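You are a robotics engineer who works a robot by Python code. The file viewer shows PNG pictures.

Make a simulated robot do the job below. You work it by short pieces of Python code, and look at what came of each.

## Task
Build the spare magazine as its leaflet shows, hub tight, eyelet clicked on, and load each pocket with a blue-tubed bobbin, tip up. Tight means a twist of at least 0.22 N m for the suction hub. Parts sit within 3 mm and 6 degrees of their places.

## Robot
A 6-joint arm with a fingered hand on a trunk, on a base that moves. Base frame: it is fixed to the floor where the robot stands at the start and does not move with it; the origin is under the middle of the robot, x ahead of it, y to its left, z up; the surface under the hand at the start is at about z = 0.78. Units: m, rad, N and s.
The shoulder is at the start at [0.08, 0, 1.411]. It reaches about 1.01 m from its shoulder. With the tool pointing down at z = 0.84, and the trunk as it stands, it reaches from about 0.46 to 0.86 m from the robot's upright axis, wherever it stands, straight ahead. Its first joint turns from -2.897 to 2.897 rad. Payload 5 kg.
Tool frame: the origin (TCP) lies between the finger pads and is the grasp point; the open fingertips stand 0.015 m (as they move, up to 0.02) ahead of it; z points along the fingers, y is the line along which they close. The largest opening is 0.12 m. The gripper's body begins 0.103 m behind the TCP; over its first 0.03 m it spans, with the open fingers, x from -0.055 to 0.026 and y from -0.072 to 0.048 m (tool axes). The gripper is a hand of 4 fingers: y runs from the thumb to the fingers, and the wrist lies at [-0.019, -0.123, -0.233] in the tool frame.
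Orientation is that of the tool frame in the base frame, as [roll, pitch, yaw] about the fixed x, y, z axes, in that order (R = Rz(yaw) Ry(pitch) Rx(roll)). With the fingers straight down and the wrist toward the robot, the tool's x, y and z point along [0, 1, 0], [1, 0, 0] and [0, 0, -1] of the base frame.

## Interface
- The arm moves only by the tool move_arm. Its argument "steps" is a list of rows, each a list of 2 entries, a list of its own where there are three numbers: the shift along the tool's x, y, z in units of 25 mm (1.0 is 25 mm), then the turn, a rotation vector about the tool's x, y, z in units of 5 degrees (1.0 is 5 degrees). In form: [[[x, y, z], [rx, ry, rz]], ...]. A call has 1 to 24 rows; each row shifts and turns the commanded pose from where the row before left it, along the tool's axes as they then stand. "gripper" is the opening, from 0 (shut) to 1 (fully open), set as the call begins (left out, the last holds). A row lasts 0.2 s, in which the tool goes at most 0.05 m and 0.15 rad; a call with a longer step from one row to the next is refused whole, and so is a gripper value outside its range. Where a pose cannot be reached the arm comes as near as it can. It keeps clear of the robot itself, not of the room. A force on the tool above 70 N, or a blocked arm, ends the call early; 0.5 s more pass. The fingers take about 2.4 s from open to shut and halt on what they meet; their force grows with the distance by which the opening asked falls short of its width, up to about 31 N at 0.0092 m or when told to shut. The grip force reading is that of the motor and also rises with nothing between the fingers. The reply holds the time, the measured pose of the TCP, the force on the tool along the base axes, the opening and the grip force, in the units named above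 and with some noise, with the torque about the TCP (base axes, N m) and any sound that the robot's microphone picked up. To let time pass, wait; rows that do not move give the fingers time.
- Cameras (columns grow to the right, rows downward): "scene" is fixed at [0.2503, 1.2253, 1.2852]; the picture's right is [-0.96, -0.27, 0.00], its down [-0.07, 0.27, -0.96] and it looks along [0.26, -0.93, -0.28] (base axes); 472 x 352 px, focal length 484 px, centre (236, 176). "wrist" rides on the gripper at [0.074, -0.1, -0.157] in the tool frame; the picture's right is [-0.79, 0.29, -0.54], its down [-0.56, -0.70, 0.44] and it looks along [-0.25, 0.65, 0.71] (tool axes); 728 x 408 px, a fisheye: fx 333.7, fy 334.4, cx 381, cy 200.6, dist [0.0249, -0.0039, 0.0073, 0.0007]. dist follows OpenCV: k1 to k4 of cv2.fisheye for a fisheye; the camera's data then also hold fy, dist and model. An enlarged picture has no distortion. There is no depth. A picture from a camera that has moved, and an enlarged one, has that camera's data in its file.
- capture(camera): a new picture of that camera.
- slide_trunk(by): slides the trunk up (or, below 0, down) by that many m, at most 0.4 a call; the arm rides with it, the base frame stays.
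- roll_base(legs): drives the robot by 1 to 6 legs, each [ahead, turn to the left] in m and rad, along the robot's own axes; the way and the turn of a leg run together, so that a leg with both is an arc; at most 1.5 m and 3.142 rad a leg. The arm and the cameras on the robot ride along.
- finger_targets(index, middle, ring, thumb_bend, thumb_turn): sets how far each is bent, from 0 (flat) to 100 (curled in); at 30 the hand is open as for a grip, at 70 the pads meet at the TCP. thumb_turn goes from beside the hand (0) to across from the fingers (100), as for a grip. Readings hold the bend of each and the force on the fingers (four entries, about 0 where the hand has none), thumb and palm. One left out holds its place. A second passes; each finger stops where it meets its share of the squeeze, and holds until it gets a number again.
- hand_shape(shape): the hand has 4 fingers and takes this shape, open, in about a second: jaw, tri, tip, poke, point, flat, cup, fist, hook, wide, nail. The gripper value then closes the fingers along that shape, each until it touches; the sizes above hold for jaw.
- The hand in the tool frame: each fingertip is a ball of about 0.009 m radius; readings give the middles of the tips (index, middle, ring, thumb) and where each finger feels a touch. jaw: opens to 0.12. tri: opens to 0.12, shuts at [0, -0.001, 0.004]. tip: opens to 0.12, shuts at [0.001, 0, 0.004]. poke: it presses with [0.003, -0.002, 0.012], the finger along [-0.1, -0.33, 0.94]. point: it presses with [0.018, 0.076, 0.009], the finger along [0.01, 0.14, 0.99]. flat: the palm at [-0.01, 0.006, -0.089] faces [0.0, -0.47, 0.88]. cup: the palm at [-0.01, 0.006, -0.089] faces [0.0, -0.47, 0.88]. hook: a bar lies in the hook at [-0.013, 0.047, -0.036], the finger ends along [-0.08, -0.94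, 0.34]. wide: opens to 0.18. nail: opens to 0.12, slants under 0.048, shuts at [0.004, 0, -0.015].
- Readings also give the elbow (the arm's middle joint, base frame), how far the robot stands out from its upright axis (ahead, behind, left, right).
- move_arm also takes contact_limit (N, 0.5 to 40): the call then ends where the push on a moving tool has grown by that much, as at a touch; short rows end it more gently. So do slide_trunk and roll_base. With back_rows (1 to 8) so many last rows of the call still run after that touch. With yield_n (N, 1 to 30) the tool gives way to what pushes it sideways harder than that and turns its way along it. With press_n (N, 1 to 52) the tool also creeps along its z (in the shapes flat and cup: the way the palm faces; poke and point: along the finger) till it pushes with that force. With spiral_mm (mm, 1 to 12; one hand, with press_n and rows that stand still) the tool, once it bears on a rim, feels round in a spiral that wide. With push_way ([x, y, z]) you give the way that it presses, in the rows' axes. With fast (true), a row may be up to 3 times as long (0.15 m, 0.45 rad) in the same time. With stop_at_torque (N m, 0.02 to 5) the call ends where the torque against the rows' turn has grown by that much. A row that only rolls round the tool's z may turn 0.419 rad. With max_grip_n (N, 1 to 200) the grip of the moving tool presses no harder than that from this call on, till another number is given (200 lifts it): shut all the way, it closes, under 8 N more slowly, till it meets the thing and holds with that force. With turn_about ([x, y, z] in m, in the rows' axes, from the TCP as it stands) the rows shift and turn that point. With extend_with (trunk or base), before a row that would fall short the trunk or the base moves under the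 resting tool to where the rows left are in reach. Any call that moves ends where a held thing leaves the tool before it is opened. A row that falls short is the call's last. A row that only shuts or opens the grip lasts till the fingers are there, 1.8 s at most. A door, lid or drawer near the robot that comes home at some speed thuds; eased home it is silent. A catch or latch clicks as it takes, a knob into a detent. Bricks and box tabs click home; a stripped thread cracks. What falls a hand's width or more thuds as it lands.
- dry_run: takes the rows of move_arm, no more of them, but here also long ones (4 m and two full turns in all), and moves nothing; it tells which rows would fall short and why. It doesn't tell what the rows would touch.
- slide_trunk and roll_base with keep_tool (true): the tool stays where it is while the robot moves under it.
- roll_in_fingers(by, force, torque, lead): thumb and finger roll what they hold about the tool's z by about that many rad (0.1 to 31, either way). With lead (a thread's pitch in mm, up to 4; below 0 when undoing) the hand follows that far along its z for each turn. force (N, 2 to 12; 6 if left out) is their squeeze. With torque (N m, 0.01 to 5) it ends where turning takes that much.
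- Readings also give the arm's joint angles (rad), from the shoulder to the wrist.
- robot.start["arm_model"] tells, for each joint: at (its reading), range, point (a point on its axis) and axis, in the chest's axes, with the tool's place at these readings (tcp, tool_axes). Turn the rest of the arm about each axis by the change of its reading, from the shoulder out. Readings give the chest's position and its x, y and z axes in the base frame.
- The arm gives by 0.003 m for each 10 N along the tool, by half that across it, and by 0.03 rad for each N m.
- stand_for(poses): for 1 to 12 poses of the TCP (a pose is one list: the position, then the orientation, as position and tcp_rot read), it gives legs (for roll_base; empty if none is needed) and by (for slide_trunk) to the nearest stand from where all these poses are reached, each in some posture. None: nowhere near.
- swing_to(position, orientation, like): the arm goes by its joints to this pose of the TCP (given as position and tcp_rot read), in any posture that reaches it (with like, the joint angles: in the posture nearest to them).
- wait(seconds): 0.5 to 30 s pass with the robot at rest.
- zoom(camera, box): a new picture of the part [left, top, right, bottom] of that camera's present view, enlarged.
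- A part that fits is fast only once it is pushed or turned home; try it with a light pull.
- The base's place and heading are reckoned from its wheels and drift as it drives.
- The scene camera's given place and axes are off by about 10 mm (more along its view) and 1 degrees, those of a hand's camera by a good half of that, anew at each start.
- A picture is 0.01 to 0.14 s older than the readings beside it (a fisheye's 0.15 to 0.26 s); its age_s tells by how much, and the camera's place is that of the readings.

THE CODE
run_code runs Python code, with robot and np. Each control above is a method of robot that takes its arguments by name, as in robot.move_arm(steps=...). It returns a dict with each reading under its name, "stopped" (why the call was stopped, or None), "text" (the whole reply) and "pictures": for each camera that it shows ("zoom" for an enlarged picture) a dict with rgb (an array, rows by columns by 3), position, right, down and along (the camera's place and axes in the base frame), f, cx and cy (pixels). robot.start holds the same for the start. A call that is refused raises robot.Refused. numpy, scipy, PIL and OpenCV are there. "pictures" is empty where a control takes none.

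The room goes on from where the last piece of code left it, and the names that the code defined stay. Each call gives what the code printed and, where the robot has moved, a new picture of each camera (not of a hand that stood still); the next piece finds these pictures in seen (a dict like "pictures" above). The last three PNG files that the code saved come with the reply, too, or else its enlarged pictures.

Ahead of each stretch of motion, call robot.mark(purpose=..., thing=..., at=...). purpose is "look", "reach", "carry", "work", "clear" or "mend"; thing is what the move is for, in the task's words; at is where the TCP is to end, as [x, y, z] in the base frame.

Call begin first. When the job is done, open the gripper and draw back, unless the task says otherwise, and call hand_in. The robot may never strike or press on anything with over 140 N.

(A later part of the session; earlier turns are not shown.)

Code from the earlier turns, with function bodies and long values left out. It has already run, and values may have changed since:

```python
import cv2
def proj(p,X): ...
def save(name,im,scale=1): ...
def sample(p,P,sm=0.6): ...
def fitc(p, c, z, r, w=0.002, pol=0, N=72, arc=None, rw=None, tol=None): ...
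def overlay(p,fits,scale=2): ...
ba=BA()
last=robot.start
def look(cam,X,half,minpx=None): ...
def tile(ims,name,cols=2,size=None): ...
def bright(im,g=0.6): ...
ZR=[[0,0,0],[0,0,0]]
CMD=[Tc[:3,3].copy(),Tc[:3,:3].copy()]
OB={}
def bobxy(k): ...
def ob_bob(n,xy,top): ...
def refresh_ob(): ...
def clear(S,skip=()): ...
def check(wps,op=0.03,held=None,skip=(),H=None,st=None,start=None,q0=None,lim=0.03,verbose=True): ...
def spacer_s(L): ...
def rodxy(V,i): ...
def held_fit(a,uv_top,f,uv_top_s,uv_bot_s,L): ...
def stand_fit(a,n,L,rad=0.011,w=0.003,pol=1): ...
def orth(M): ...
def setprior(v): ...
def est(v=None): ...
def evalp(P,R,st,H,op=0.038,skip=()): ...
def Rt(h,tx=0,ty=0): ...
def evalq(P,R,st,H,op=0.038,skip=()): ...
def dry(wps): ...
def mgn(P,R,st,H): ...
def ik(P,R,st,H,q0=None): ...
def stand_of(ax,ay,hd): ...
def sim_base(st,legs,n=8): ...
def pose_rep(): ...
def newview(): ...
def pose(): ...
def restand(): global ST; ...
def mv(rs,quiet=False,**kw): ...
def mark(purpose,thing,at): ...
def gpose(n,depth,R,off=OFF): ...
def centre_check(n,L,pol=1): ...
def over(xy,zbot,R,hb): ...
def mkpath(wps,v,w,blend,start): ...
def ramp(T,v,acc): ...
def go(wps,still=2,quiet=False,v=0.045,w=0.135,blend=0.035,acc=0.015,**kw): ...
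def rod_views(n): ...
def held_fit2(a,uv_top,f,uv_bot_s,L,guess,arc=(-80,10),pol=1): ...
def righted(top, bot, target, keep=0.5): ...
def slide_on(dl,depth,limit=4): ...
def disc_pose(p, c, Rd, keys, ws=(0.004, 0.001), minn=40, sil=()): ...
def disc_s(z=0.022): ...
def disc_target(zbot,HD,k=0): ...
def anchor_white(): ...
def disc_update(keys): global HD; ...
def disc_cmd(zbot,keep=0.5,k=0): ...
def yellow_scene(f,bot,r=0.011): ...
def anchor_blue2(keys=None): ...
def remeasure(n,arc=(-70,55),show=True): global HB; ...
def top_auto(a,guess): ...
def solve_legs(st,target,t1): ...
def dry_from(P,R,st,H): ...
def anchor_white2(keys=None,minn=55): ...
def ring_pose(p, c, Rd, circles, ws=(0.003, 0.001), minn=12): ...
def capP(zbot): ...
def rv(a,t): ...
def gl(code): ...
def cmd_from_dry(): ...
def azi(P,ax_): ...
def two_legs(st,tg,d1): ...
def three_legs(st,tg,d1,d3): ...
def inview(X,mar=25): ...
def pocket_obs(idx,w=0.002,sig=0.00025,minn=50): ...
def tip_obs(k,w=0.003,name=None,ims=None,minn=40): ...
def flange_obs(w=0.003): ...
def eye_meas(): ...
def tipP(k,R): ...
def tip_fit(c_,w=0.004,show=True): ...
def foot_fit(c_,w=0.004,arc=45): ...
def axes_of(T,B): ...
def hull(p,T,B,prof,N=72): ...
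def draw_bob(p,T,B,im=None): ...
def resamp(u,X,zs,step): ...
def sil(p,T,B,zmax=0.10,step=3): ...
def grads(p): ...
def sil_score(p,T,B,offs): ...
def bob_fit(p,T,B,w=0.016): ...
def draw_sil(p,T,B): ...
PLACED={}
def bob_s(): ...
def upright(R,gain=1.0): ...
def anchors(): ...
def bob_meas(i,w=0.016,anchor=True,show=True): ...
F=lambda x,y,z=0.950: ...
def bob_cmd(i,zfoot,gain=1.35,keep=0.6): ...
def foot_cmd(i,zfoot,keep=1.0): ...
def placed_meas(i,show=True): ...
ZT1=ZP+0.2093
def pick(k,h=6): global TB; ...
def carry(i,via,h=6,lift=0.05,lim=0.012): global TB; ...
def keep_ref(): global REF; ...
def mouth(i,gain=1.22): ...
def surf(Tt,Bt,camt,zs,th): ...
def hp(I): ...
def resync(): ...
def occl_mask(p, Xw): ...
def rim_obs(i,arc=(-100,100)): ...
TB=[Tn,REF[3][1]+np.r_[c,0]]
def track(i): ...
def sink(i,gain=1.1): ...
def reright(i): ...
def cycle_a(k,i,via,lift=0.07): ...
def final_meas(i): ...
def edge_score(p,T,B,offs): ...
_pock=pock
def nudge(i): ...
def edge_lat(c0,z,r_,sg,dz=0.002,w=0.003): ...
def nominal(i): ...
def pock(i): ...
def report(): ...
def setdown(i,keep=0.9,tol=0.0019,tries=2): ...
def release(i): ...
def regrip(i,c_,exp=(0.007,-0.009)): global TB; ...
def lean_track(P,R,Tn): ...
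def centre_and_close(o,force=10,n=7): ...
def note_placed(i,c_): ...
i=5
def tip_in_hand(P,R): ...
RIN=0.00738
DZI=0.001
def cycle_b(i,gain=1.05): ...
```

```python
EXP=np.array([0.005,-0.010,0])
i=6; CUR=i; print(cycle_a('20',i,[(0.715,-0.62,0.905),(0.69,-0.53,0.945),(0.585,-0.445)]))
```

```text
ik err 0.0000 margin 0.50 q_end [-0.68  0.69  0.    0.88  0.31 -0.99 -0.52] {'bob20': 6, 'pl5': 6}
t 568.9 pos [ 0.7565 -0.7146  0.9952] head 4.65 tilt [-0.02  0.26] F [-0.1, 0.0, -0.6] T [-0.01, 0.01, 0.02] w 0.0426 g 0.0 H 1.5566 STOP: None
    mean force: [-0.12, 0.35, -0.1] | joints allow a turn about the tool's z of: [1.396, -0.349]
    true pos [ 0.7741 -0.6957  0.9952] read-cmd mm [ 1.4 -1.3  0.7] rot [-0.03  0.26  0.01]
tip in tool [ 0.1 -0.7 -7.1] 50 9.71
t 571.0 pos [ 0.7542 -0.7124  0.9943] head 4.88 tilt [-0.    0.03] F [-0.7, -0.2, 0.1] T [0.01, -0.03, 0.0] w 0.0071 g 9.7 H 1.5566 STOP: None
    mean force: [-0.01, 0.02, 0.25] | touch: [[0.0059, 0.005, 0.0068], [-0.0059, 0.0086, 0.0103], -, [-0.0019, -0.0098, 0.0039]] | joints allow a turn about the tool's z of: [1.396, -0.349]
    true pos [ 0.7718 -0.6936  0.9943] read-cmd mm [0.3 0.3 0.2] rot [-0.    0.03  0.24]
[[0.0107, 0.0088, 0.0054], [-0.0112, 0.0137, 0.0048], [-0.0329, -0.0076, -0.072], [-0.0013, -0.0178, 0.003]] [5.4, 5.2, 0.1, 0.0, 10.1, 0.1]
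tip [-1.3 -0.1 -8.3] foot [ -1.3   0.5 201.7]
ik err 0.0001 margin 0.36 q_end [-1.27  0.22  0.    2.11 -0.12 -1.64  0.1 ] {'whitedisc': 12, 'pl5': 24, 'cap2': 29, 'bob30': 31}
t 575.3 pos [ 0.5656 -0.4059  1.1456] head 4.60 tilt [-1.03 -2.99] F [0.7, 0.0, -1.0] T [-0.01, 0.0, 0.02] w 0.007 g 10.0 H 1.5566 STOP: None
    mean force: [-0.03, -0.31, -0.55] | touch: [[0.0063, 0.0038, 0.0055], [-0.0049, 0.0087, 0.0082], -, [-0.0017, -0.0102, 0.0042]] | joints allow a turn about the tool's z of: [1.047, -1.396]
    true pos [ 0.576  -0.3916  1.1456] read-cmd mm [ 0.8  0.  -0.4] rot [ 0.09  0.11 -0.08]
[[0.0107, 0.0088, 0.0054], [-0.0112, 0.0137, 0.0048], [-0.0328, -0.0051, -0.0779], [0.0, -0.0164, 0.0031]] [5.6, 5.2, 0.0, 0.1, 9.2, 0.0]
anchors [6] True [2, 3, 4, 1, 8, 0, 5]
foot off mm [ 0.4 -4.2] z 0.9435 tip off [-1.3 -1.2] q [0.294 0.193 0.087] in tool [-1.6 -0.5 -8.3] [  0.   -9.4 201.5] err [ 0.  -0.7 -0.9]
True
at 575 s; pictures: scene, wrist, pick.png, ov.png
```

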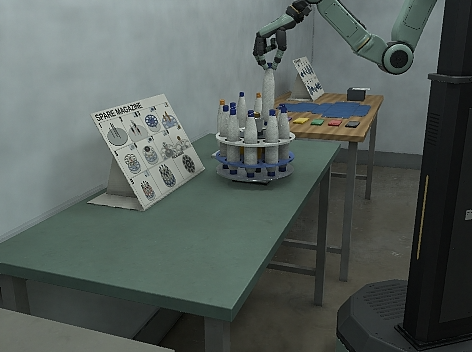

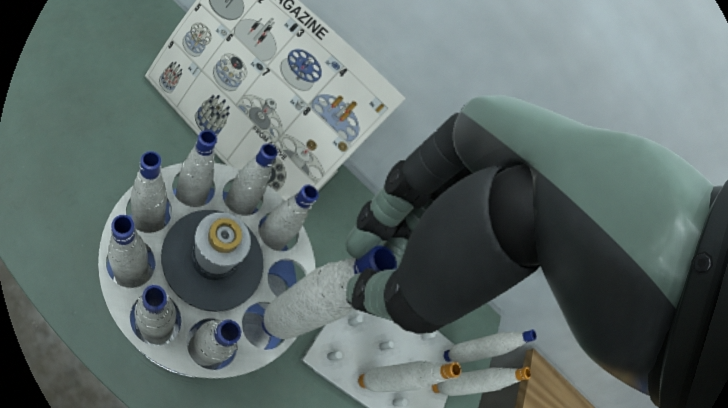

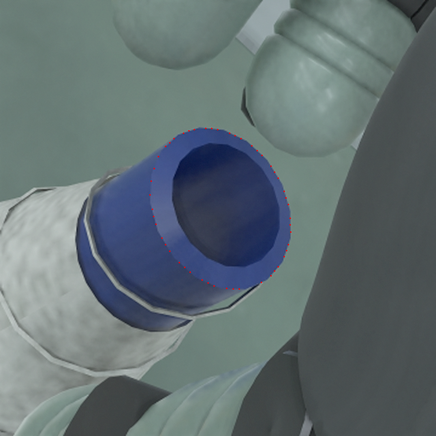

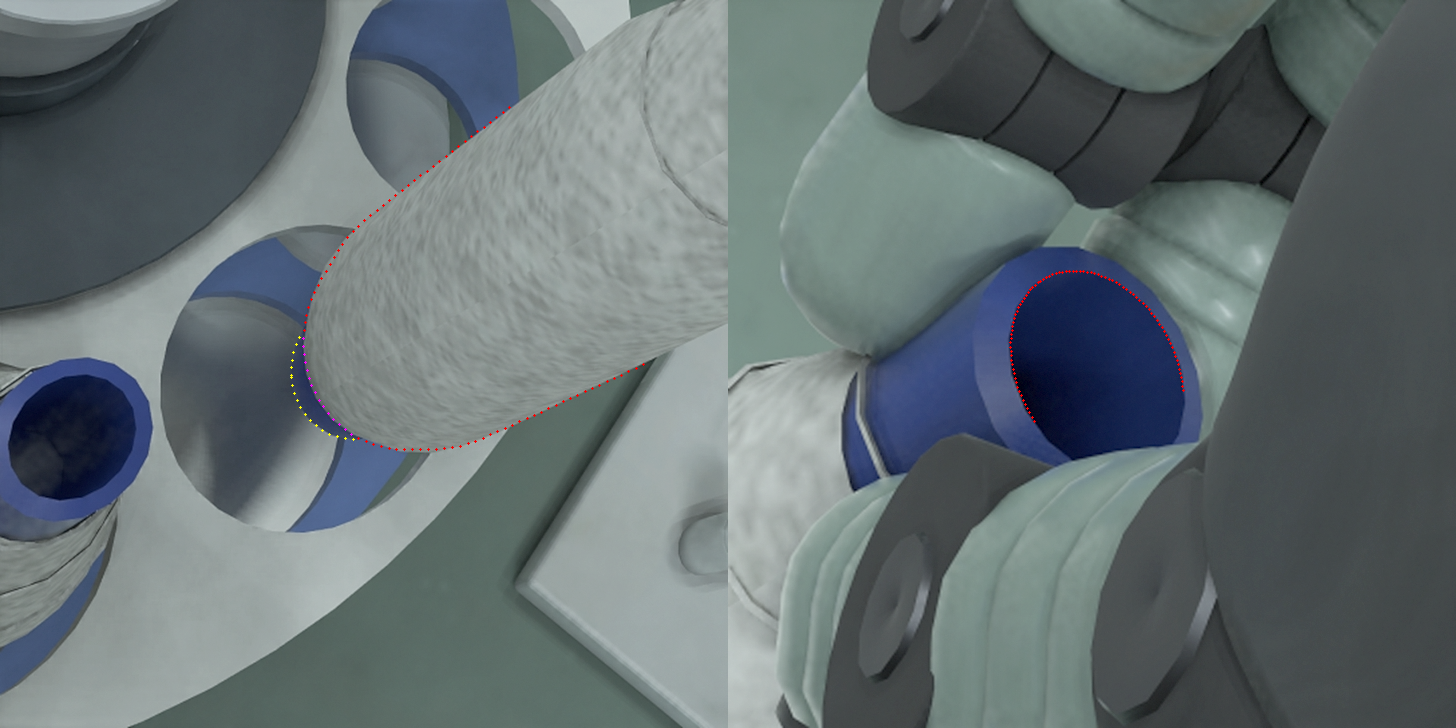

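```python
cycle_b(i,1.0); report()
```

```text
t 578.0 pos [ 0.5659 -0.4041  1.0228] head 4.62 tilt [-0.3 -2.7] F [0.6, -0.8, -0.9] T [0.0, -0.01, 0.03] w 0.007 g 9.8 H 1.5566 STOP: None
    mean force: [-0.27, 0.34, -0.88] | touch: [[0.0072, 0.0031, 0.0054], [-0.0058, 0.0079, 0.0081], -, [-0.0015, -0.0094, 0.0043]] | joints allow a turn about the tool's z of: [1.571, -2.094]
    true pos [ 0.5762 -0.3898  1.0228] read-cmd mm [-0.3  0.8 -0.9] rot [-0.02 -0.06 -0.02]
anchors [] True [2, 3, 4, 1, 8, 0, 5]
   across -0.8 (edge 0.25/0.10) along 0.3 spin 0.4 ncc 0.77
foot off (rigid) [0.9 0.5] tracked [ 0.2 -0.1] ncc 0.77 z 0.821 tip off [0.1 0.7] err [ 0.1  0.2 -1. ]
True
t 579.8 pos [ 0.5666 -0.4048  1.0168] head 4.62 tilt [-0.3 -2.7] F [-0.1, 0.0, 0.2] T [0.02, 0.01, -0.03] w 0.007 g 9.8 H 1.5565 STOP: stopped in row 5: the force on the tool changed by as much as was asked; the commanded pose now lies on the row's line, as far along as the tool got
    touch: [[0.0072, 0.0035, 0.0049], [-0.0057, 0.0085, 0.0076], -, [-0.0008, -0.0105, 0.004]] | joints allow a turn about the tool's z of: [1.571, -2.094] | stopped in row 5: the force on the tool changed by as much as was asked; the commanded pose now lies on the row's line, as far along as the tool got
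    true pos [ 0.5769 -0.3905  1.0168] read-cmd mm [0. 0. 0.] rot [0. 0. 0.]
STOPPED stopped in row 5: the force on the tool changed by as much as was asked; the commanded pose now lies on the row's line, as far along as the tool got
anchors [] True [2, 3, 4, 1, 8, 0, 5]
   across 2.6 (edge 0.27/0.10) along 1.5 spin -0.4 ncc 0.89
foot off (rigid) [ 0.6 -0.6] tracked [0.6 2.4] ncc 0.89 z 0.8156 tip off [0.1 0.2] err [-0.1 -0.5  0.6]
foot still off [0.6297 2.4058]
False
0 to white pocket [ 2.8 -0.3] to nominal [ 2.3 -1.2] 2.7 z 1.0258
1 to white pocket [-0.3  0.6] to nominal [-0.5 -0.2] 0.5 z 1.0258
2 to white pocket [1.  1.9] to nominal [0.8 1.5] 1.7 z 1.0258
3 to white pocket [-1.7  0.4] to nominal [-2.1  0.2] 2.1 z 1.0258
4 to white pocket [0.4 0.4] to nominal [-0.2  0.3] 0.3 z 1.0258
5 to white pocket [-0.   0.3] to nominal [-0.9  0.1] 0.9 z 1.0258
8 to white pocket [1.3 1.7] to nominal [0.5 0.8] 1.0 z 1.0258
at 580 s; pictures: scene, wrist, sink.png
```

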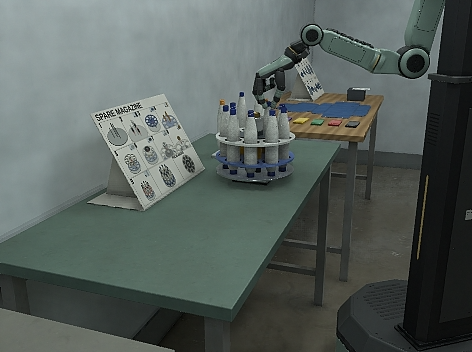

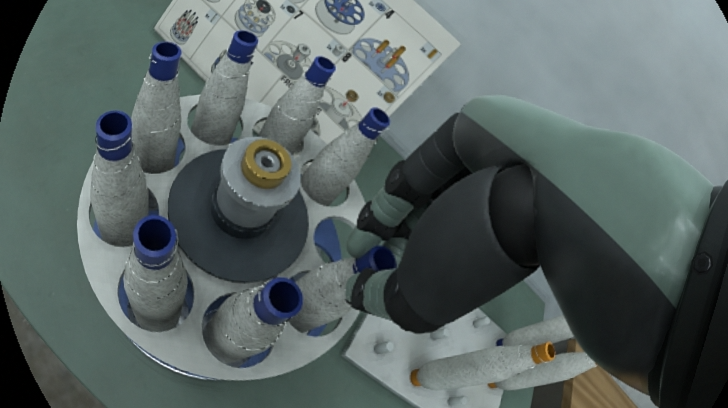

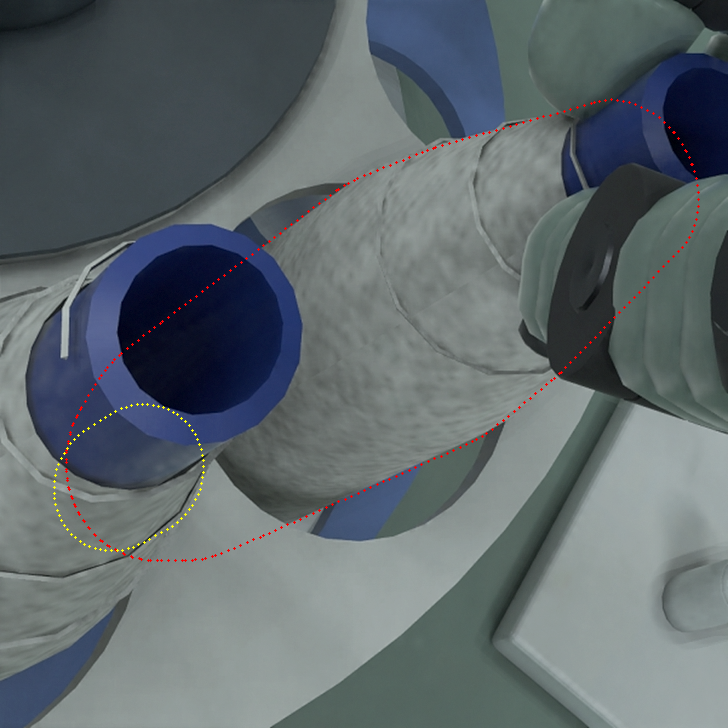

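```python
resync(); print(setdown(i)); report()
```

```text
t 582.0 pos [ 0.5654 -0.4068  1.0184] head 4.62 tilt [-0.3 -2.7] F [0.0, 0.5, 1.1] T [0.0, -0.03, 0.02] w 0.0071 g 10.1 H 1.5565 STOP: stopped in row 7: the force on the tool changed by as much as was asked; the commanded pose now lies on the row's line, as far along as the tool got
    touch: [[0.0066, 0.0039, 0.0047], [-0.0062, 0.0085, 0.0077], -, [-0.0004, -0.0101, 0.0044]] | joints allow a turn about the tool's z of: [1.571, -2.094] | stopped in row 7: the force on the tool changed by as much as was asked; the commanded pose now lies on the row's line, as far along as the tool got
    true pos [ 0.5758 -0.3926  1.0184] read-cmd mm [0. 0. 0.] rot [0. 0. 0.]
STOPPED stopped in row 7: the force on the tool changed by as much as was asked; the commanded pose now lies on the row's line, as far along as the tool got
anchors [] True [2, 3, 4, 1, 8, 0, 5]
   across -2.0 (edge 0.24/0.11) along -0.8 spin -0.0 ncc 0.88
foot off (rigid) [-0.2 -0.2] tracked [-0.5 -2.3] ncc 0.88 z 0.8159 tip off [-0.4 -2.7] err [ 0.3 -1.  -0.8]
foot still off [-0.5494 -2.3249]
False
0 to white pocket [ 2.8 -0.3] to nominal [ 2.3 -1.3] 2.7 z 1.0258
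1 to white pocket [-0.3  0.6] to nominal [-0.5 -0.2] 0.5 z 1.0258
2 to white pocket [1.  1.9] to nominal [0.8 1.5] 1.7 z 1.0258
3 to white pocket [-1.8  0.4] to nominal [-2.1  0.2] 2.1 z 1.0258
4 to white pocket [0.4 0.3] to nominal [-0.2  0.3] 0.4 z 1.0258
5 to white pocket [-0.   0.3] to nominal [-0.9  0.1] 0.9 z 1.0258
8 to white pocket [1.3 1.7] to nominal [0.5 0.8] 1.0 z 1.0258
at 582 s; pictures: scene, wrist, sink.png
```

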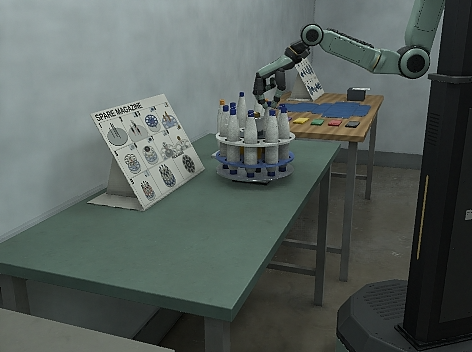

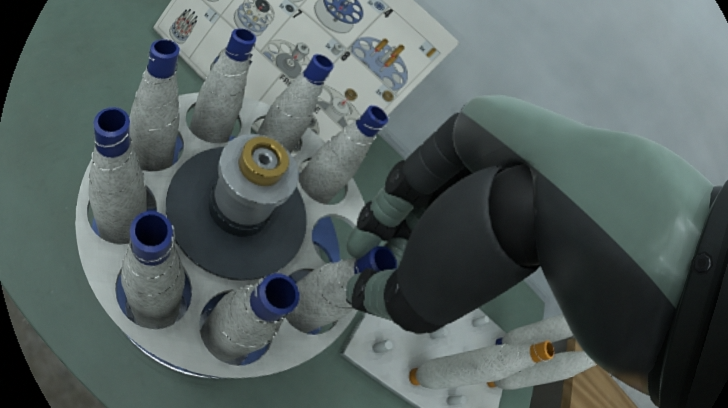

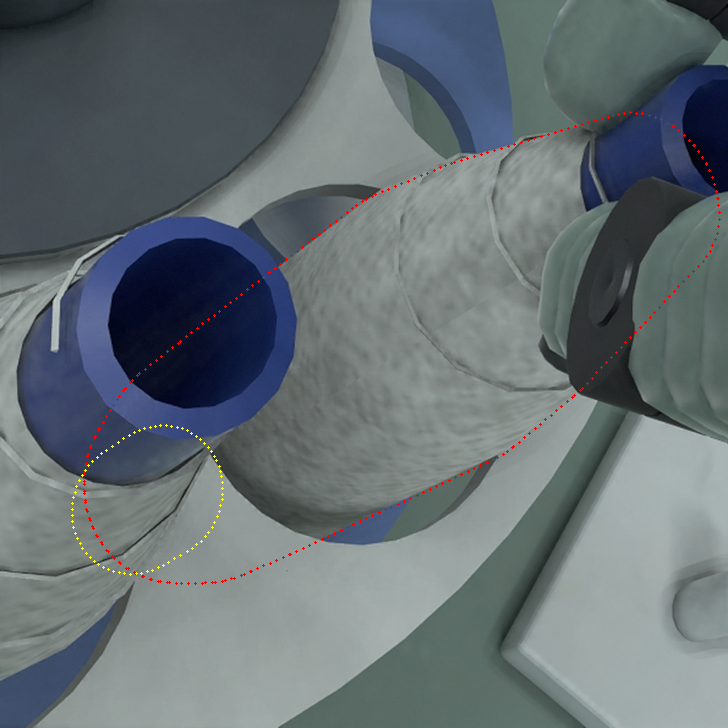

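```python
print(release(i)); report()
```

```text
anchors [7] True [2, 3, 4, 1, 8, 0, 5]
off [-1.  -2.1] 9.69 63 rim [-0.8 -0.4] 37
False
0 to white pocket [ 2.8 -0.3] to nominal [ 2.4 -1.3] 2.7 z 1.0258
1 to white pocket [-0.3  0.6] to nominal [-0.5 -0.2] 0.5 z 1.0258
2 to white pocket [1.  1.9] to nominal [0.8 1.5] 1.7 z 1.0258
3 to white pocket [-1.8  0.4] to nominal [-2.1  0.2] 2.1 z 1.0258
4 to white pocket [0.3 0.3] to nominal [-0.2  0.3] 0.4 z 1.0258
5 to white pocket [-0.   0.2] to nominal [-0.9  0.1] 0.9 z 1.0258
6 to white pocket [-0.3 -1.8] to nominal [-1.3 -2.2] 2.6 z 1.0258
8 to white pocket [1.3 1.7] to nominal [0.5 0.8] 1.0 z 1.0258
at 584 s; pictures: scene, wrist, ov.png
```

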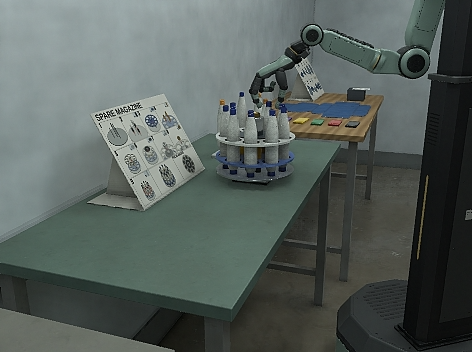

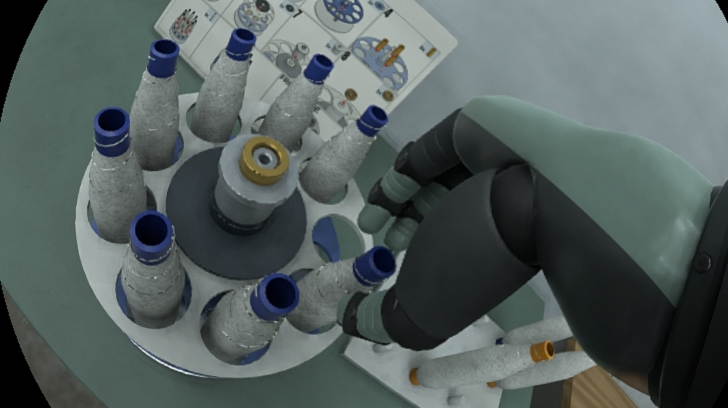

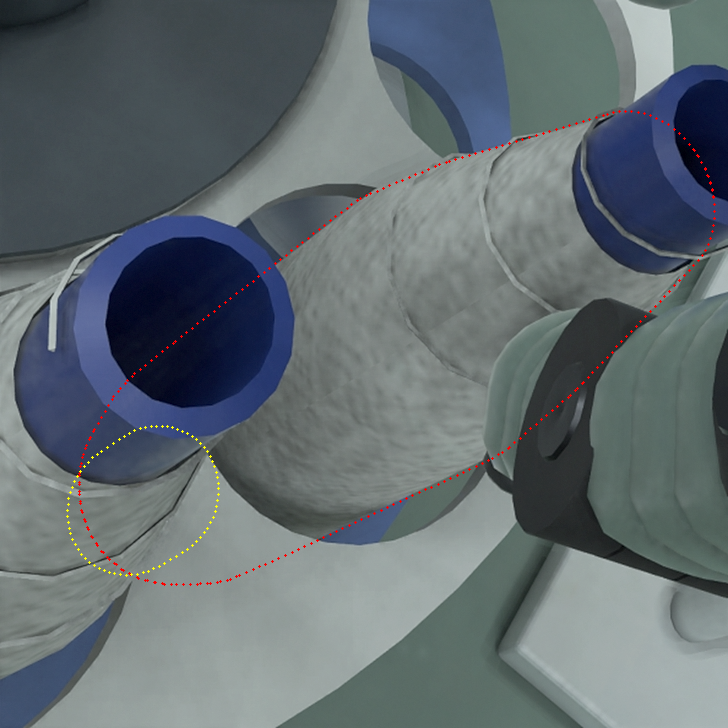

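```python
def cage_start(i):
    global TB
    c_=ba.v['pl%d'%i][:2].copy(); PLACED.pop(i,None); OB.pop('pl%d'%i,None); n='pl%d'%i
    ba.obs=[o for o in ba.obs if not o['name'].startswith(n+'w')]; ba.v.pop(n,None); ba.pr.pop(n,None)
    P,R=est(); TB=[R.T@(np.r_[c_,ZT1]-P),R.T@(np.r_[c_,ZT1-0.21]-P)]; keep_ref(); return c_
def tip_goal(i,c_,play=0.0065):
    # the rim is the fulcrum: where the tip must go for the foot to reach the target
    d=c_-pock(i); d/=np.linalg.norm(d); rim=_pock(i)+play*d
    return pock(i)+(rim-pock(i))*209/112, d
c6=cage_start(i); tg_,d_=tip_goal(i,c6); print((c6-pock(i))*1000,(tg_-pock(i))*1000,TB[0]*1000)
resync(); P,R=est(); GC=np.array([-0.001,0.0,-0.0078])
Pg=np.r_[tg_,ZT1]-R@GC-(P-CMD[0]); print((Pg-CMD[0])*1000)
mark('mend','blue-tubed bobbin',Pg)
r=mv([[list(np.r_[(TB[0]-GC)[:2],0]/0.025),[0,0,0]]]+[ZR]*3,gripper=0.115,max_grip_n=3); print(r['fingertips'],r['finger forces'])
r=go([(Pg,None)],v=0.003,acc=0.002,still=2); print(r['fingertips'],r['finger forces'])
def lever_meas(i,foot):
    newview(); anchors(); P,R=est(); TB[0]=np.r_[GC[:2],0]+R.T@np.array([0,0,ZT1+0.0004-P[2]]); TB[0][:2]=GC[:2]; TB[1]=R.T@(np.r_[foot,ZT1+0.0004-0.21]-P); return track(i)
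lever_meas(i,pock(i))
```

```text
[-1.0212 -2.1165] [ -6.6962 -11.4686] [-1.0644 -1.0394 -8.4378]
[-6.7307 -9.5209  0.5901]
t 585.2 pos [ 0.5635 -0.4074  1.0171] head 4.62 tilt [-0.3 -2.7] F [0.4, 0.0, 0.1] T [-0.01, -0.02, -0.02] w 0.0157 g 3.3 H 1.5566 STOP: None
    mean force: [0.17, 0.11, 0.04] | touch: [-, -, -, [-0.0009, -0.0074, 0.0033]] | joints allow a turn about the tool's z of: [1.571, -2.094]
    true pos [ 0.5739 -0.3932  1.0171] read-cmd mm [ 0.   0.  -0.9] rot [-0.   -0.   -0.01]
[[0.0109, 0.015, 0.0034], [-0.0114, 0.0161, 0.0038], [-0.0334, -0.0084, -0.0669], [-0.0002, -0.0177, 0.0031]] [0.2, 0.1, 0.0, 0.0, 0.4, 0.1]
t 587.1 pos [ 0.5589 -0.4166  1.0185] head 4.62 tilt [-0.3 -2.7] F [0.4, 1.0, 0.0] T [0.01, 0.0, 0.03] w 0.0132 g 0.4 H 1.5566 STOP: None
    mean force: [0.02, 0.69, -0.08] | touch: [[0.0061, 0.0077, 0.0046], -, -, -] | joints allow a turn about the tool's z of: [1.571, -1.92]
    true pos [ 0.5695 -0.4025  1.0185] read-cmd mm [ 1.3  0.1 -0.1] rot [-0.   -0.   -0.01]
[[0.0114, 0.0143, 0.0047], [-0.0117, 0.0143, 0.0045], [-0.0334, -0.0084, -0.0669], [-0.0002, -0.0177, 0.0031]] [0.6, 0.2, 0.0, 0.0, 0.2, 0.0]
anchors [7] True [2, 3, 4, 1, 8, 0, 5]
anchors [7] True [2, 3, 4, 1, 8, 0, 5]
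   across -3.8 (edge 0.24/0.11) along 4.2 spin 3.0 ncc 0.70
foot off (rigid) [ -7.8 -11.3] tracked [-5.4 -1.8] ncc 0.7 z 0.8172 tip off [ -5.3 -11.1] err [ 1.2 -0.2  0.1]
at 587 s; pictures: scene, wrist, sink.png
```

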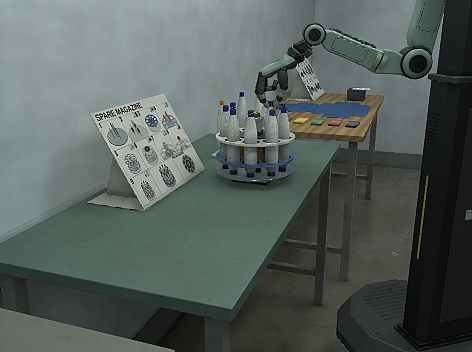

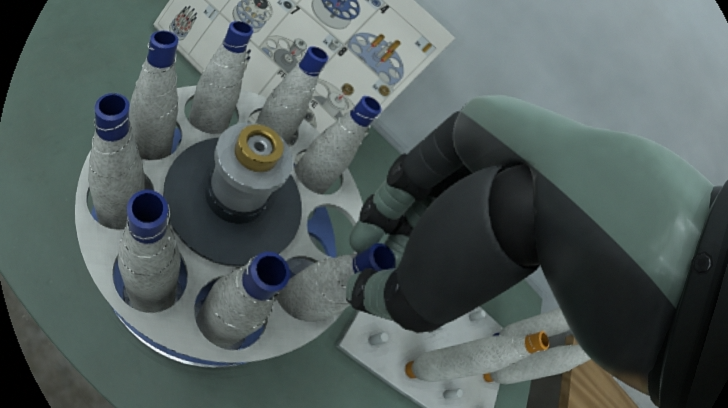

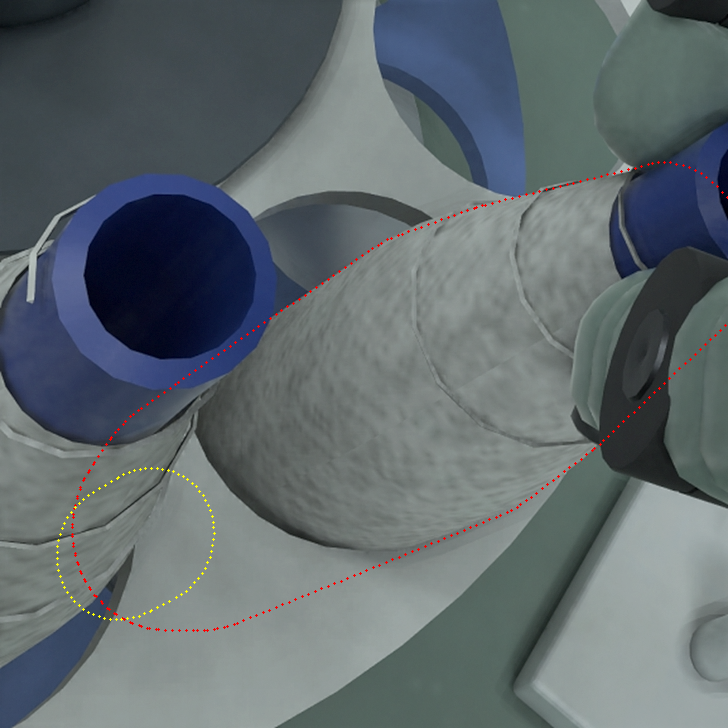

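```python
P,R=est(); T=P+R@TB[0]; B=P+R@TB[1]; ims=[]
for z in (1.0,0.85):
    s=look('s',np.r_[pock(i),z],0.05,minpx=14); ims.append(cv2.resize(draw_bob(s,T,B),None,fx=2,fy=2,interpolation=cv2.INTER_CUBIC))
tile(ims,'b.png')
dd=look('w',np.r_[pock(i),0.96],0.045); im=bright(dd['rgb'],0.8).copy()
for t_ in np.linspace(0,2*np.pi,60): u=proj(dd,np.r_[_pock(i)+0.0273*np.array([np.cos(t_),np.sin(t_)]),ba.v['zd3'][0]]); cv2.circle(im,(int(u[0]),int(u[1])),1,(0,255,0),-1)
save('ov.png',draw_bob(dd,T,np.r_[c6,B[2]],im)); T2,d,f=tip_in_hand(P,R); save('c.png',bright(overlay(d,[f],1),0.7))
```

```text
at 587 s; pictures: b.png, ov.png, c.png
```

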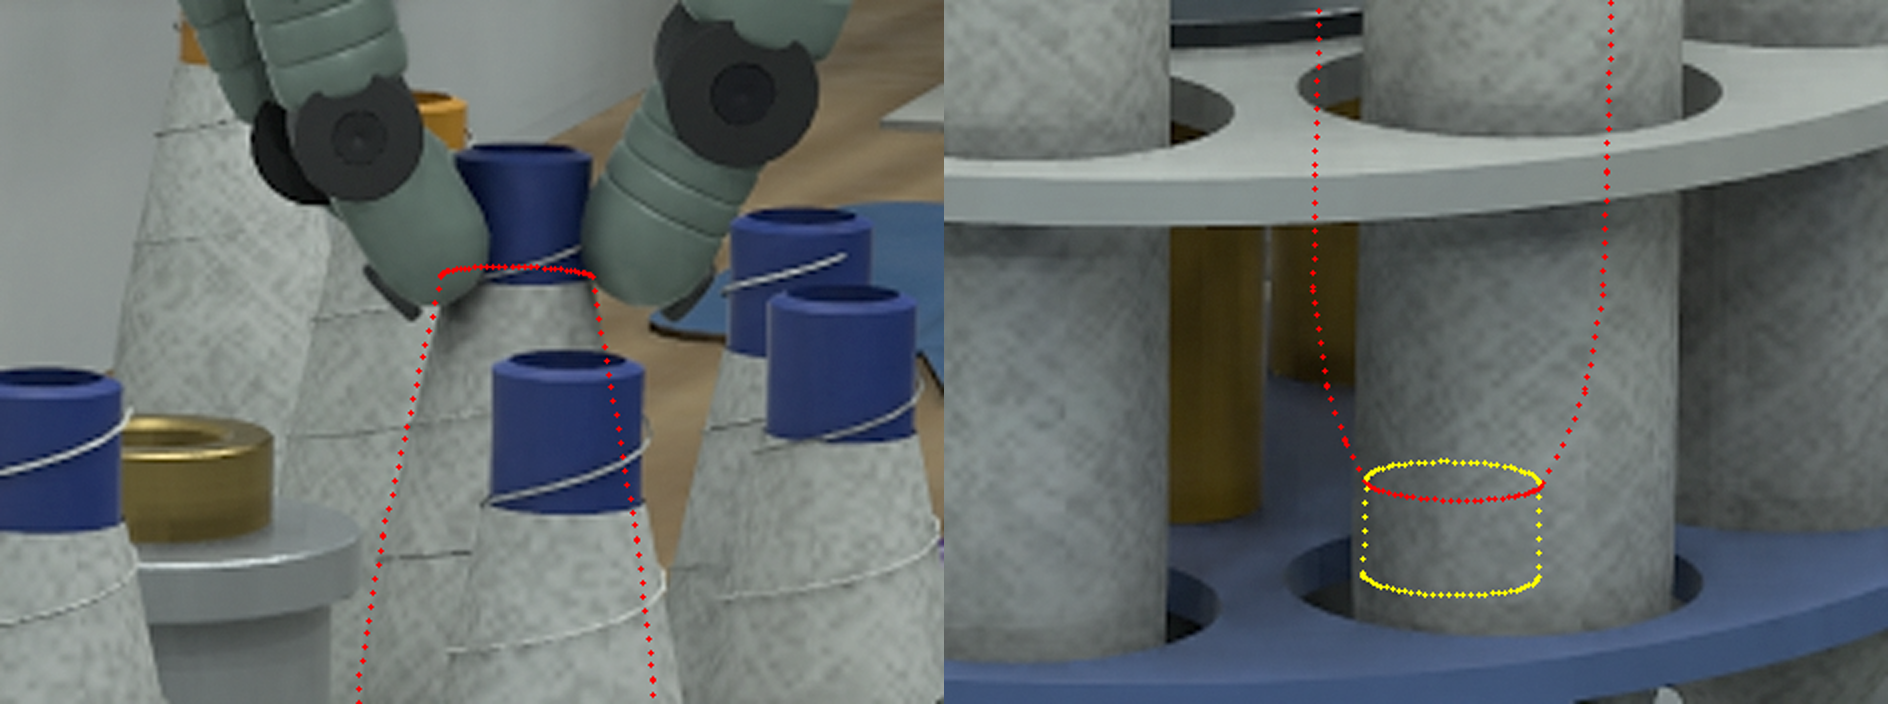

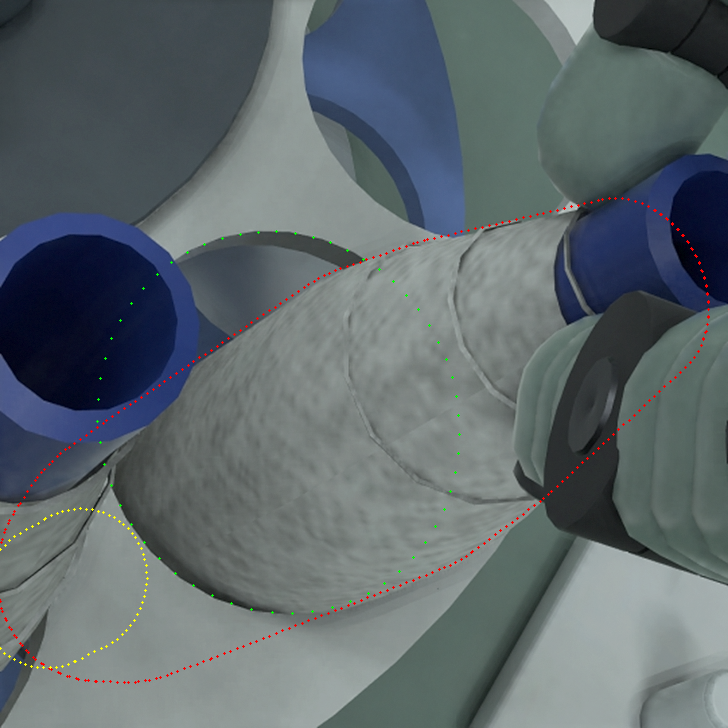

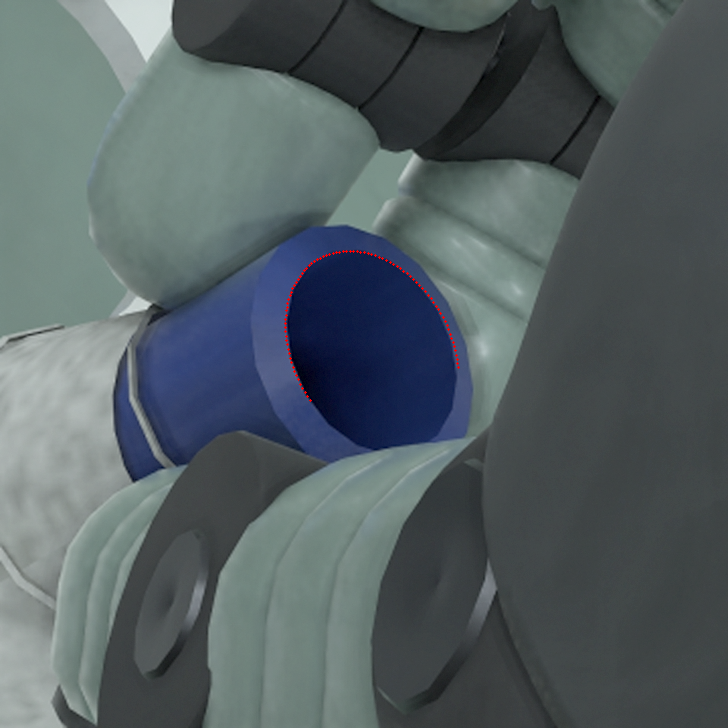

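```python
P1=CMD[0].copy()
r=go([(P1+np.r_[0.0024*d_,0],None)],v=0.0015,still=2); print(r['fingertips'],r['finger forces'])
newview(); anchors(); P,R=est(); T,d,f=tip_in_hand(P,R); TB[0]=R.T@(T-P)
def across(i,T,foot):
    dd=look('w',np.r_[pock(i),0.96],0.045); B0=np.r_[foot,T[2]-0.21]; v=dd['position'][:2]-B0[:2]; v/=np.linalg.norm(v); w=np.array([-v[1],v[0]]); a=np.arange(-0.008,0.008,0.0001)
    es=edge_score(dd,T,B0,a[:,None]*w); B=B0+np.r_[a[es.argmax()]*w,0]; print('tip',((T[:2]-pock(i))*1000).round(1),'foot across',round((B[:2]-pock(i))@w*1000,1),'dir',w.round(2)); save('ov.png',draw_bob(dd,T,B)); return B
B=across(i,T,pock(i))
```

```text
t 588.1 pos [ 0.5574 -0.4188  1.0181] head 4.62 tilt [-0.3 -2.7] F [-0.7, 1.8, -0.4] T [0.02, 0.02, 0.01] w 0.0133 g 0.2 H 1.5566 STOP: None
    mean force: [0.7, 0.6, 0.28] | touch: [[0.007, 0.0089, 0.0061], -, -, [-0.0005, -0.007, 0.003]] | joints allow a turn about the tool's z of: [1.571, -1.92]
    true pos [ 0.5681 -0.4047  1.0181] read-cmd mm [ 0.9 -0.  -0.5] rot [-0.  0. -0.]
[[0.0114, 0.0143, 0.0047], [-0.0124, 0.0142, 0.0054], [-0.0334, -0.008, -0.0679], [-0.0002, -0.0177, 0.0031]] [1.0, 0.1, 0.0, 0.1, 0.6, 0.1]
anchors [7] True [2, 3, 4, 1, 8, 0, 5]
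tip [ -6.5 -12.5] foot across 1.6 dir [-0.34 -0.94]
at 588 s; pictures: scene, wrist, ov.png
```

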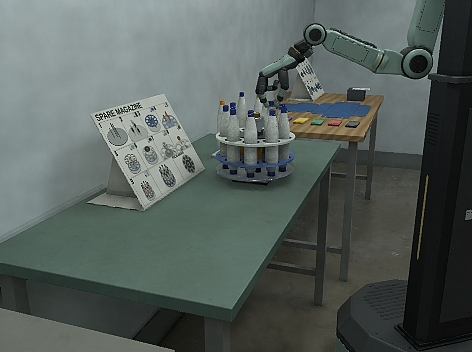

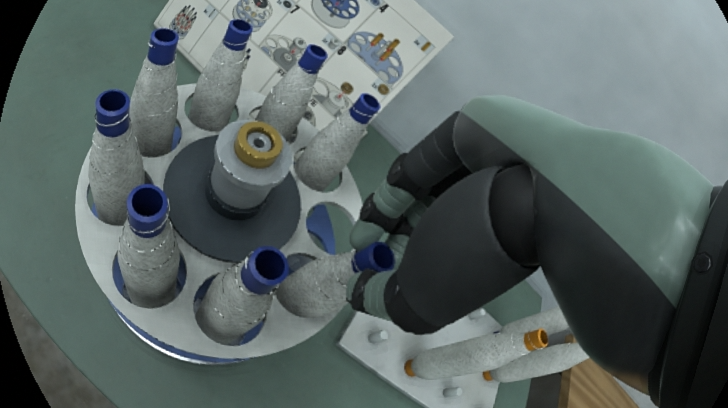

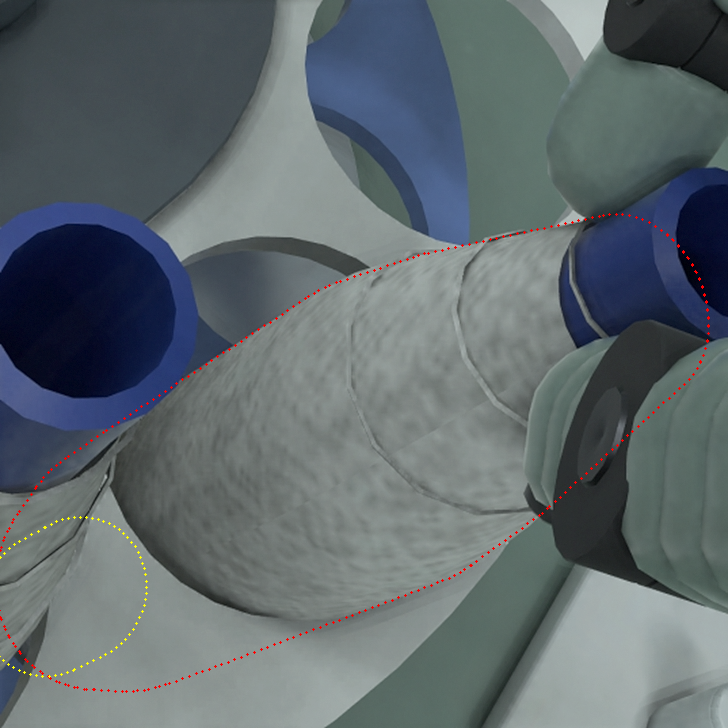

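```python
Pg=CMD[0]+np.r_[pock(i)+0.0008*d_-T[:2],0]
r=go([(Pg,None)],v=0.003,acc=0.002,still=0,quiet=True)
print(release(i)); report()
```

```text
anchors [] True [2, 3, 4, 1, 8, 0, 5]
off [-3.7  0.4] 9.68 25 rim [-0.9 -0.1] 38
False
0 to white pocket [ 2.9 -0.3] to nominal [ 2.4 -1.3] 2.7 z 1.0257
1 to white pocket [-0.2  0.6] to nominal [-0.5 -0.2] 0.5 z 1.0258
2 to white pocket [1.  1.9] to nominal [0.8 1.5] 1.7 z 1.0258
3 to white pocket [-1.7  0.4] to nominal [-2.   0.2] 2.1 z 1.0258
4 to white pocket [0.4 0.3] to nominal [-0.2  0.3] 0.3 z 1.0258
5 to white pocket [0.  0.2] to nominal [-0.8  0.1] 0.8 z 1.0258
6 to white pocket [-3.   0.7] to nominal [-4.   0.3] 4.0 z 1.0258
8 to white pocket [1.3 1.7] to nominal [0.6 0.8] 1.0 z 1.0258
at 592 s; pictures: scene, wrist, ov.png
```

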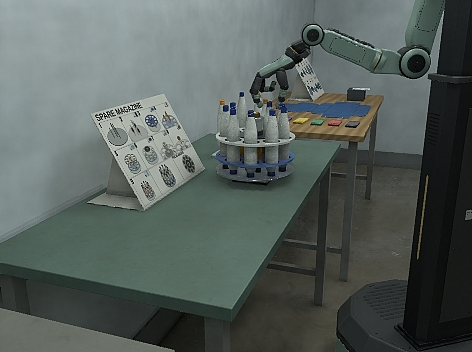

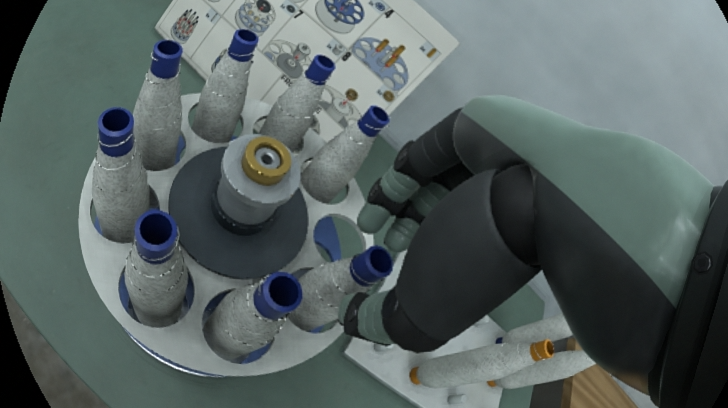

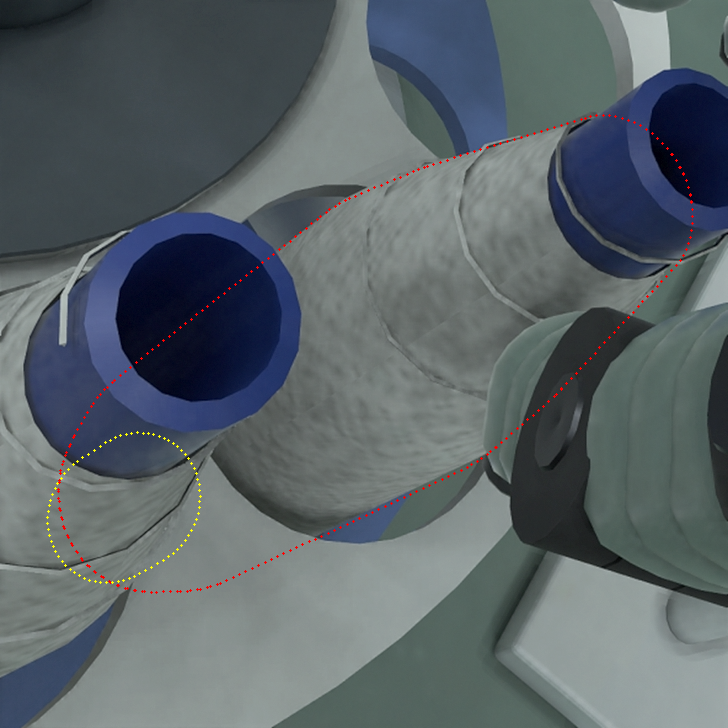

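```python
c6,dd=final_meas(i); P,R=est(); TB[0]=R.T@(np.r_[c6,ZT1]-P); T,d,f=tip_in_hand(P,R); print((T[:2]-pock(i))*1000); save('c.png',bright(overlay(d,[f],1),0.7))
s=look('s',np.r_[pock(i),1.0],0.05,minpx=14); save('b.png',draw_bob(s,T,T-[0,0,0.21]),2)
```

```text
anchors [] True [2, 3, 4, 1, 8, 0, 5]
off [-3.7  0.4] 9.68 29 rim [-0.8 -0.1] 41
[-3.7077  0.4421]
at 592 s; pictures: c.png, b.png
```

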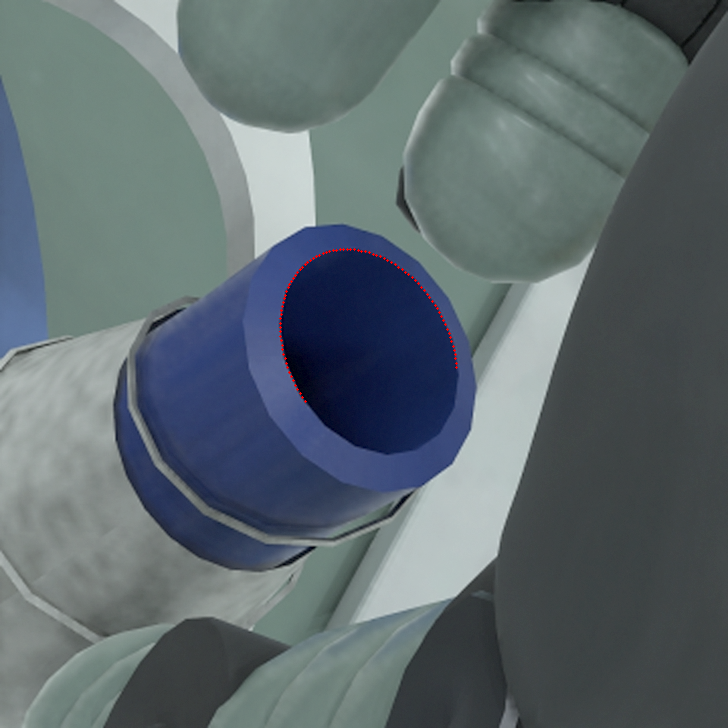

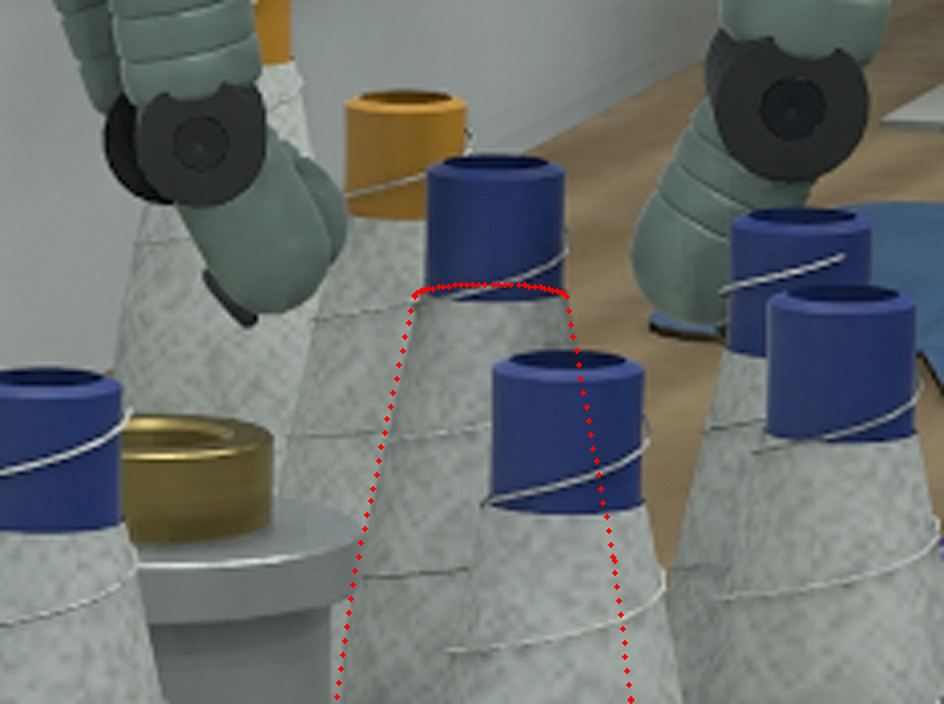

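```python
ba.v['pl6'][:2]=c6; c6=cage_start(i); resync(); P,R=est()
d_=c6-pock(i); d_/=np.linalg.norm(d_); PLAY=0.0073
def tip_goal(i,d,play,f=None): rim=_pock(i)+play*d; f=pock(i) if f is None else f; return f+(rim-f)*209/112
ft=np.array(last['fingertips']); GV=np.array([(ft[0,0]+ft[1,0])/2,(ft[0,1]+ft[1,1])/2-0.0138,TB[0][2]]); print(GV,d_)
tg_=tip_goal(i,d_,PLAY); err=P-CMD[0]; print((tg_-pock(i))*1000)
Pa=np.r_[c6-0.003*d_,ZT1]-R@GV-err; Pg=np.r_[tg_-0.0015*d_,ZT1]-R@GV-err
check([(Pa,None),(Pg,None)],op=0.041,lim=0.03)
mark('mend','blue-tubed bobbin',Pg)
r=go([(Pa,None),(Pg,None)],v=0.003,acc=0.002,blend=0.002,still=2); print(r['fingertips'],r['finger forces'])
def lever_meas(i,foot,G):
    newview(); anchors(); P,R=est(); zt=ZT1+0.0007; TB[0]=np.r_[G[:2],0]; TB[0]=TB[0]+R.T@np.array([0,0,zt-(P+R@TB[0])[2]])
    T,d,f=tip_in_hand(P,R); TB[0]=R.T@(T-P); save('c.png',bright(overlay(d,[f],1),0.7),0.6); TB[1]=R.T@(np.r_[foot,zt-0.2095]-P)
    c,ncc=lean_track(P,R,TB[0]); B=P+R@(REF[3][1]+np.r_[c,0]); print('tip',((T[:2]-pock(i))*1000).round(1),'tip to white',((T[:2]-_pock(i))*1000).round(1),'in tool',(TB[0]*1000).round(1),'foot tracked',((B[:2]-pock(i))*1000).round(1))
    return T,B
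T,B=lever_meas(i,c6,GV)
s=look('s',np.r_[pock(i),0.97],0.06,minpx=14); save('b.png',draw_bob(s,T,B),2)
```

```text
[-0.0003  0.0154 -0.0079] [-0.9953  0.0972]
[-14.9718   0.7828]
ik err 0.0001 margin 0.56 q_end [-1.28  0.01  0.    1.95 -0.12 -1.28  0.16] {'pl5': 17}
t 594.6 pos [ 0.5359 -0.4078  1.0178] head 4.62 tilt [-0.3 -2.7] F [0.9, 0.1, -0.8] T [0.02, 0.01, -0.04] w 0.0414 g 0.0 H 1.5566 STOP: None
    mean force: [0.57, -0.18, -0.37] | joints allow a turn about the tool's z of: [1.571, -1.92]
    true pos [ 0.5463 -0.3943  1.0178] read-cmd mm [-0.1 -0.6 -0. ] rot [-0. -0. -0.]
[[0.0101, 0.0294, 0.0051], [-0.0111, 0.0292, 0.0043], [-0.0326, -0.0082, -0.0662], [0.0002, -0.0309, 0.0028]] [0.2, 0.4, 0.0, 0.0, 0.0, 0.1]
anchors [] True [2, 3, 4, 1, 8, 0, 5]
   across 1.2 (edge 0.24/0.12) along 1.2 spin 0.8 ncc 0.56
tip [-13.8  -0.3] tip to white [-13.  -0.] in tool [-0.1 15.2 -8. ] foot tracked [-4.3  1.9]
at 595 s; pictures: scene, wrist, c.png, b.png
```

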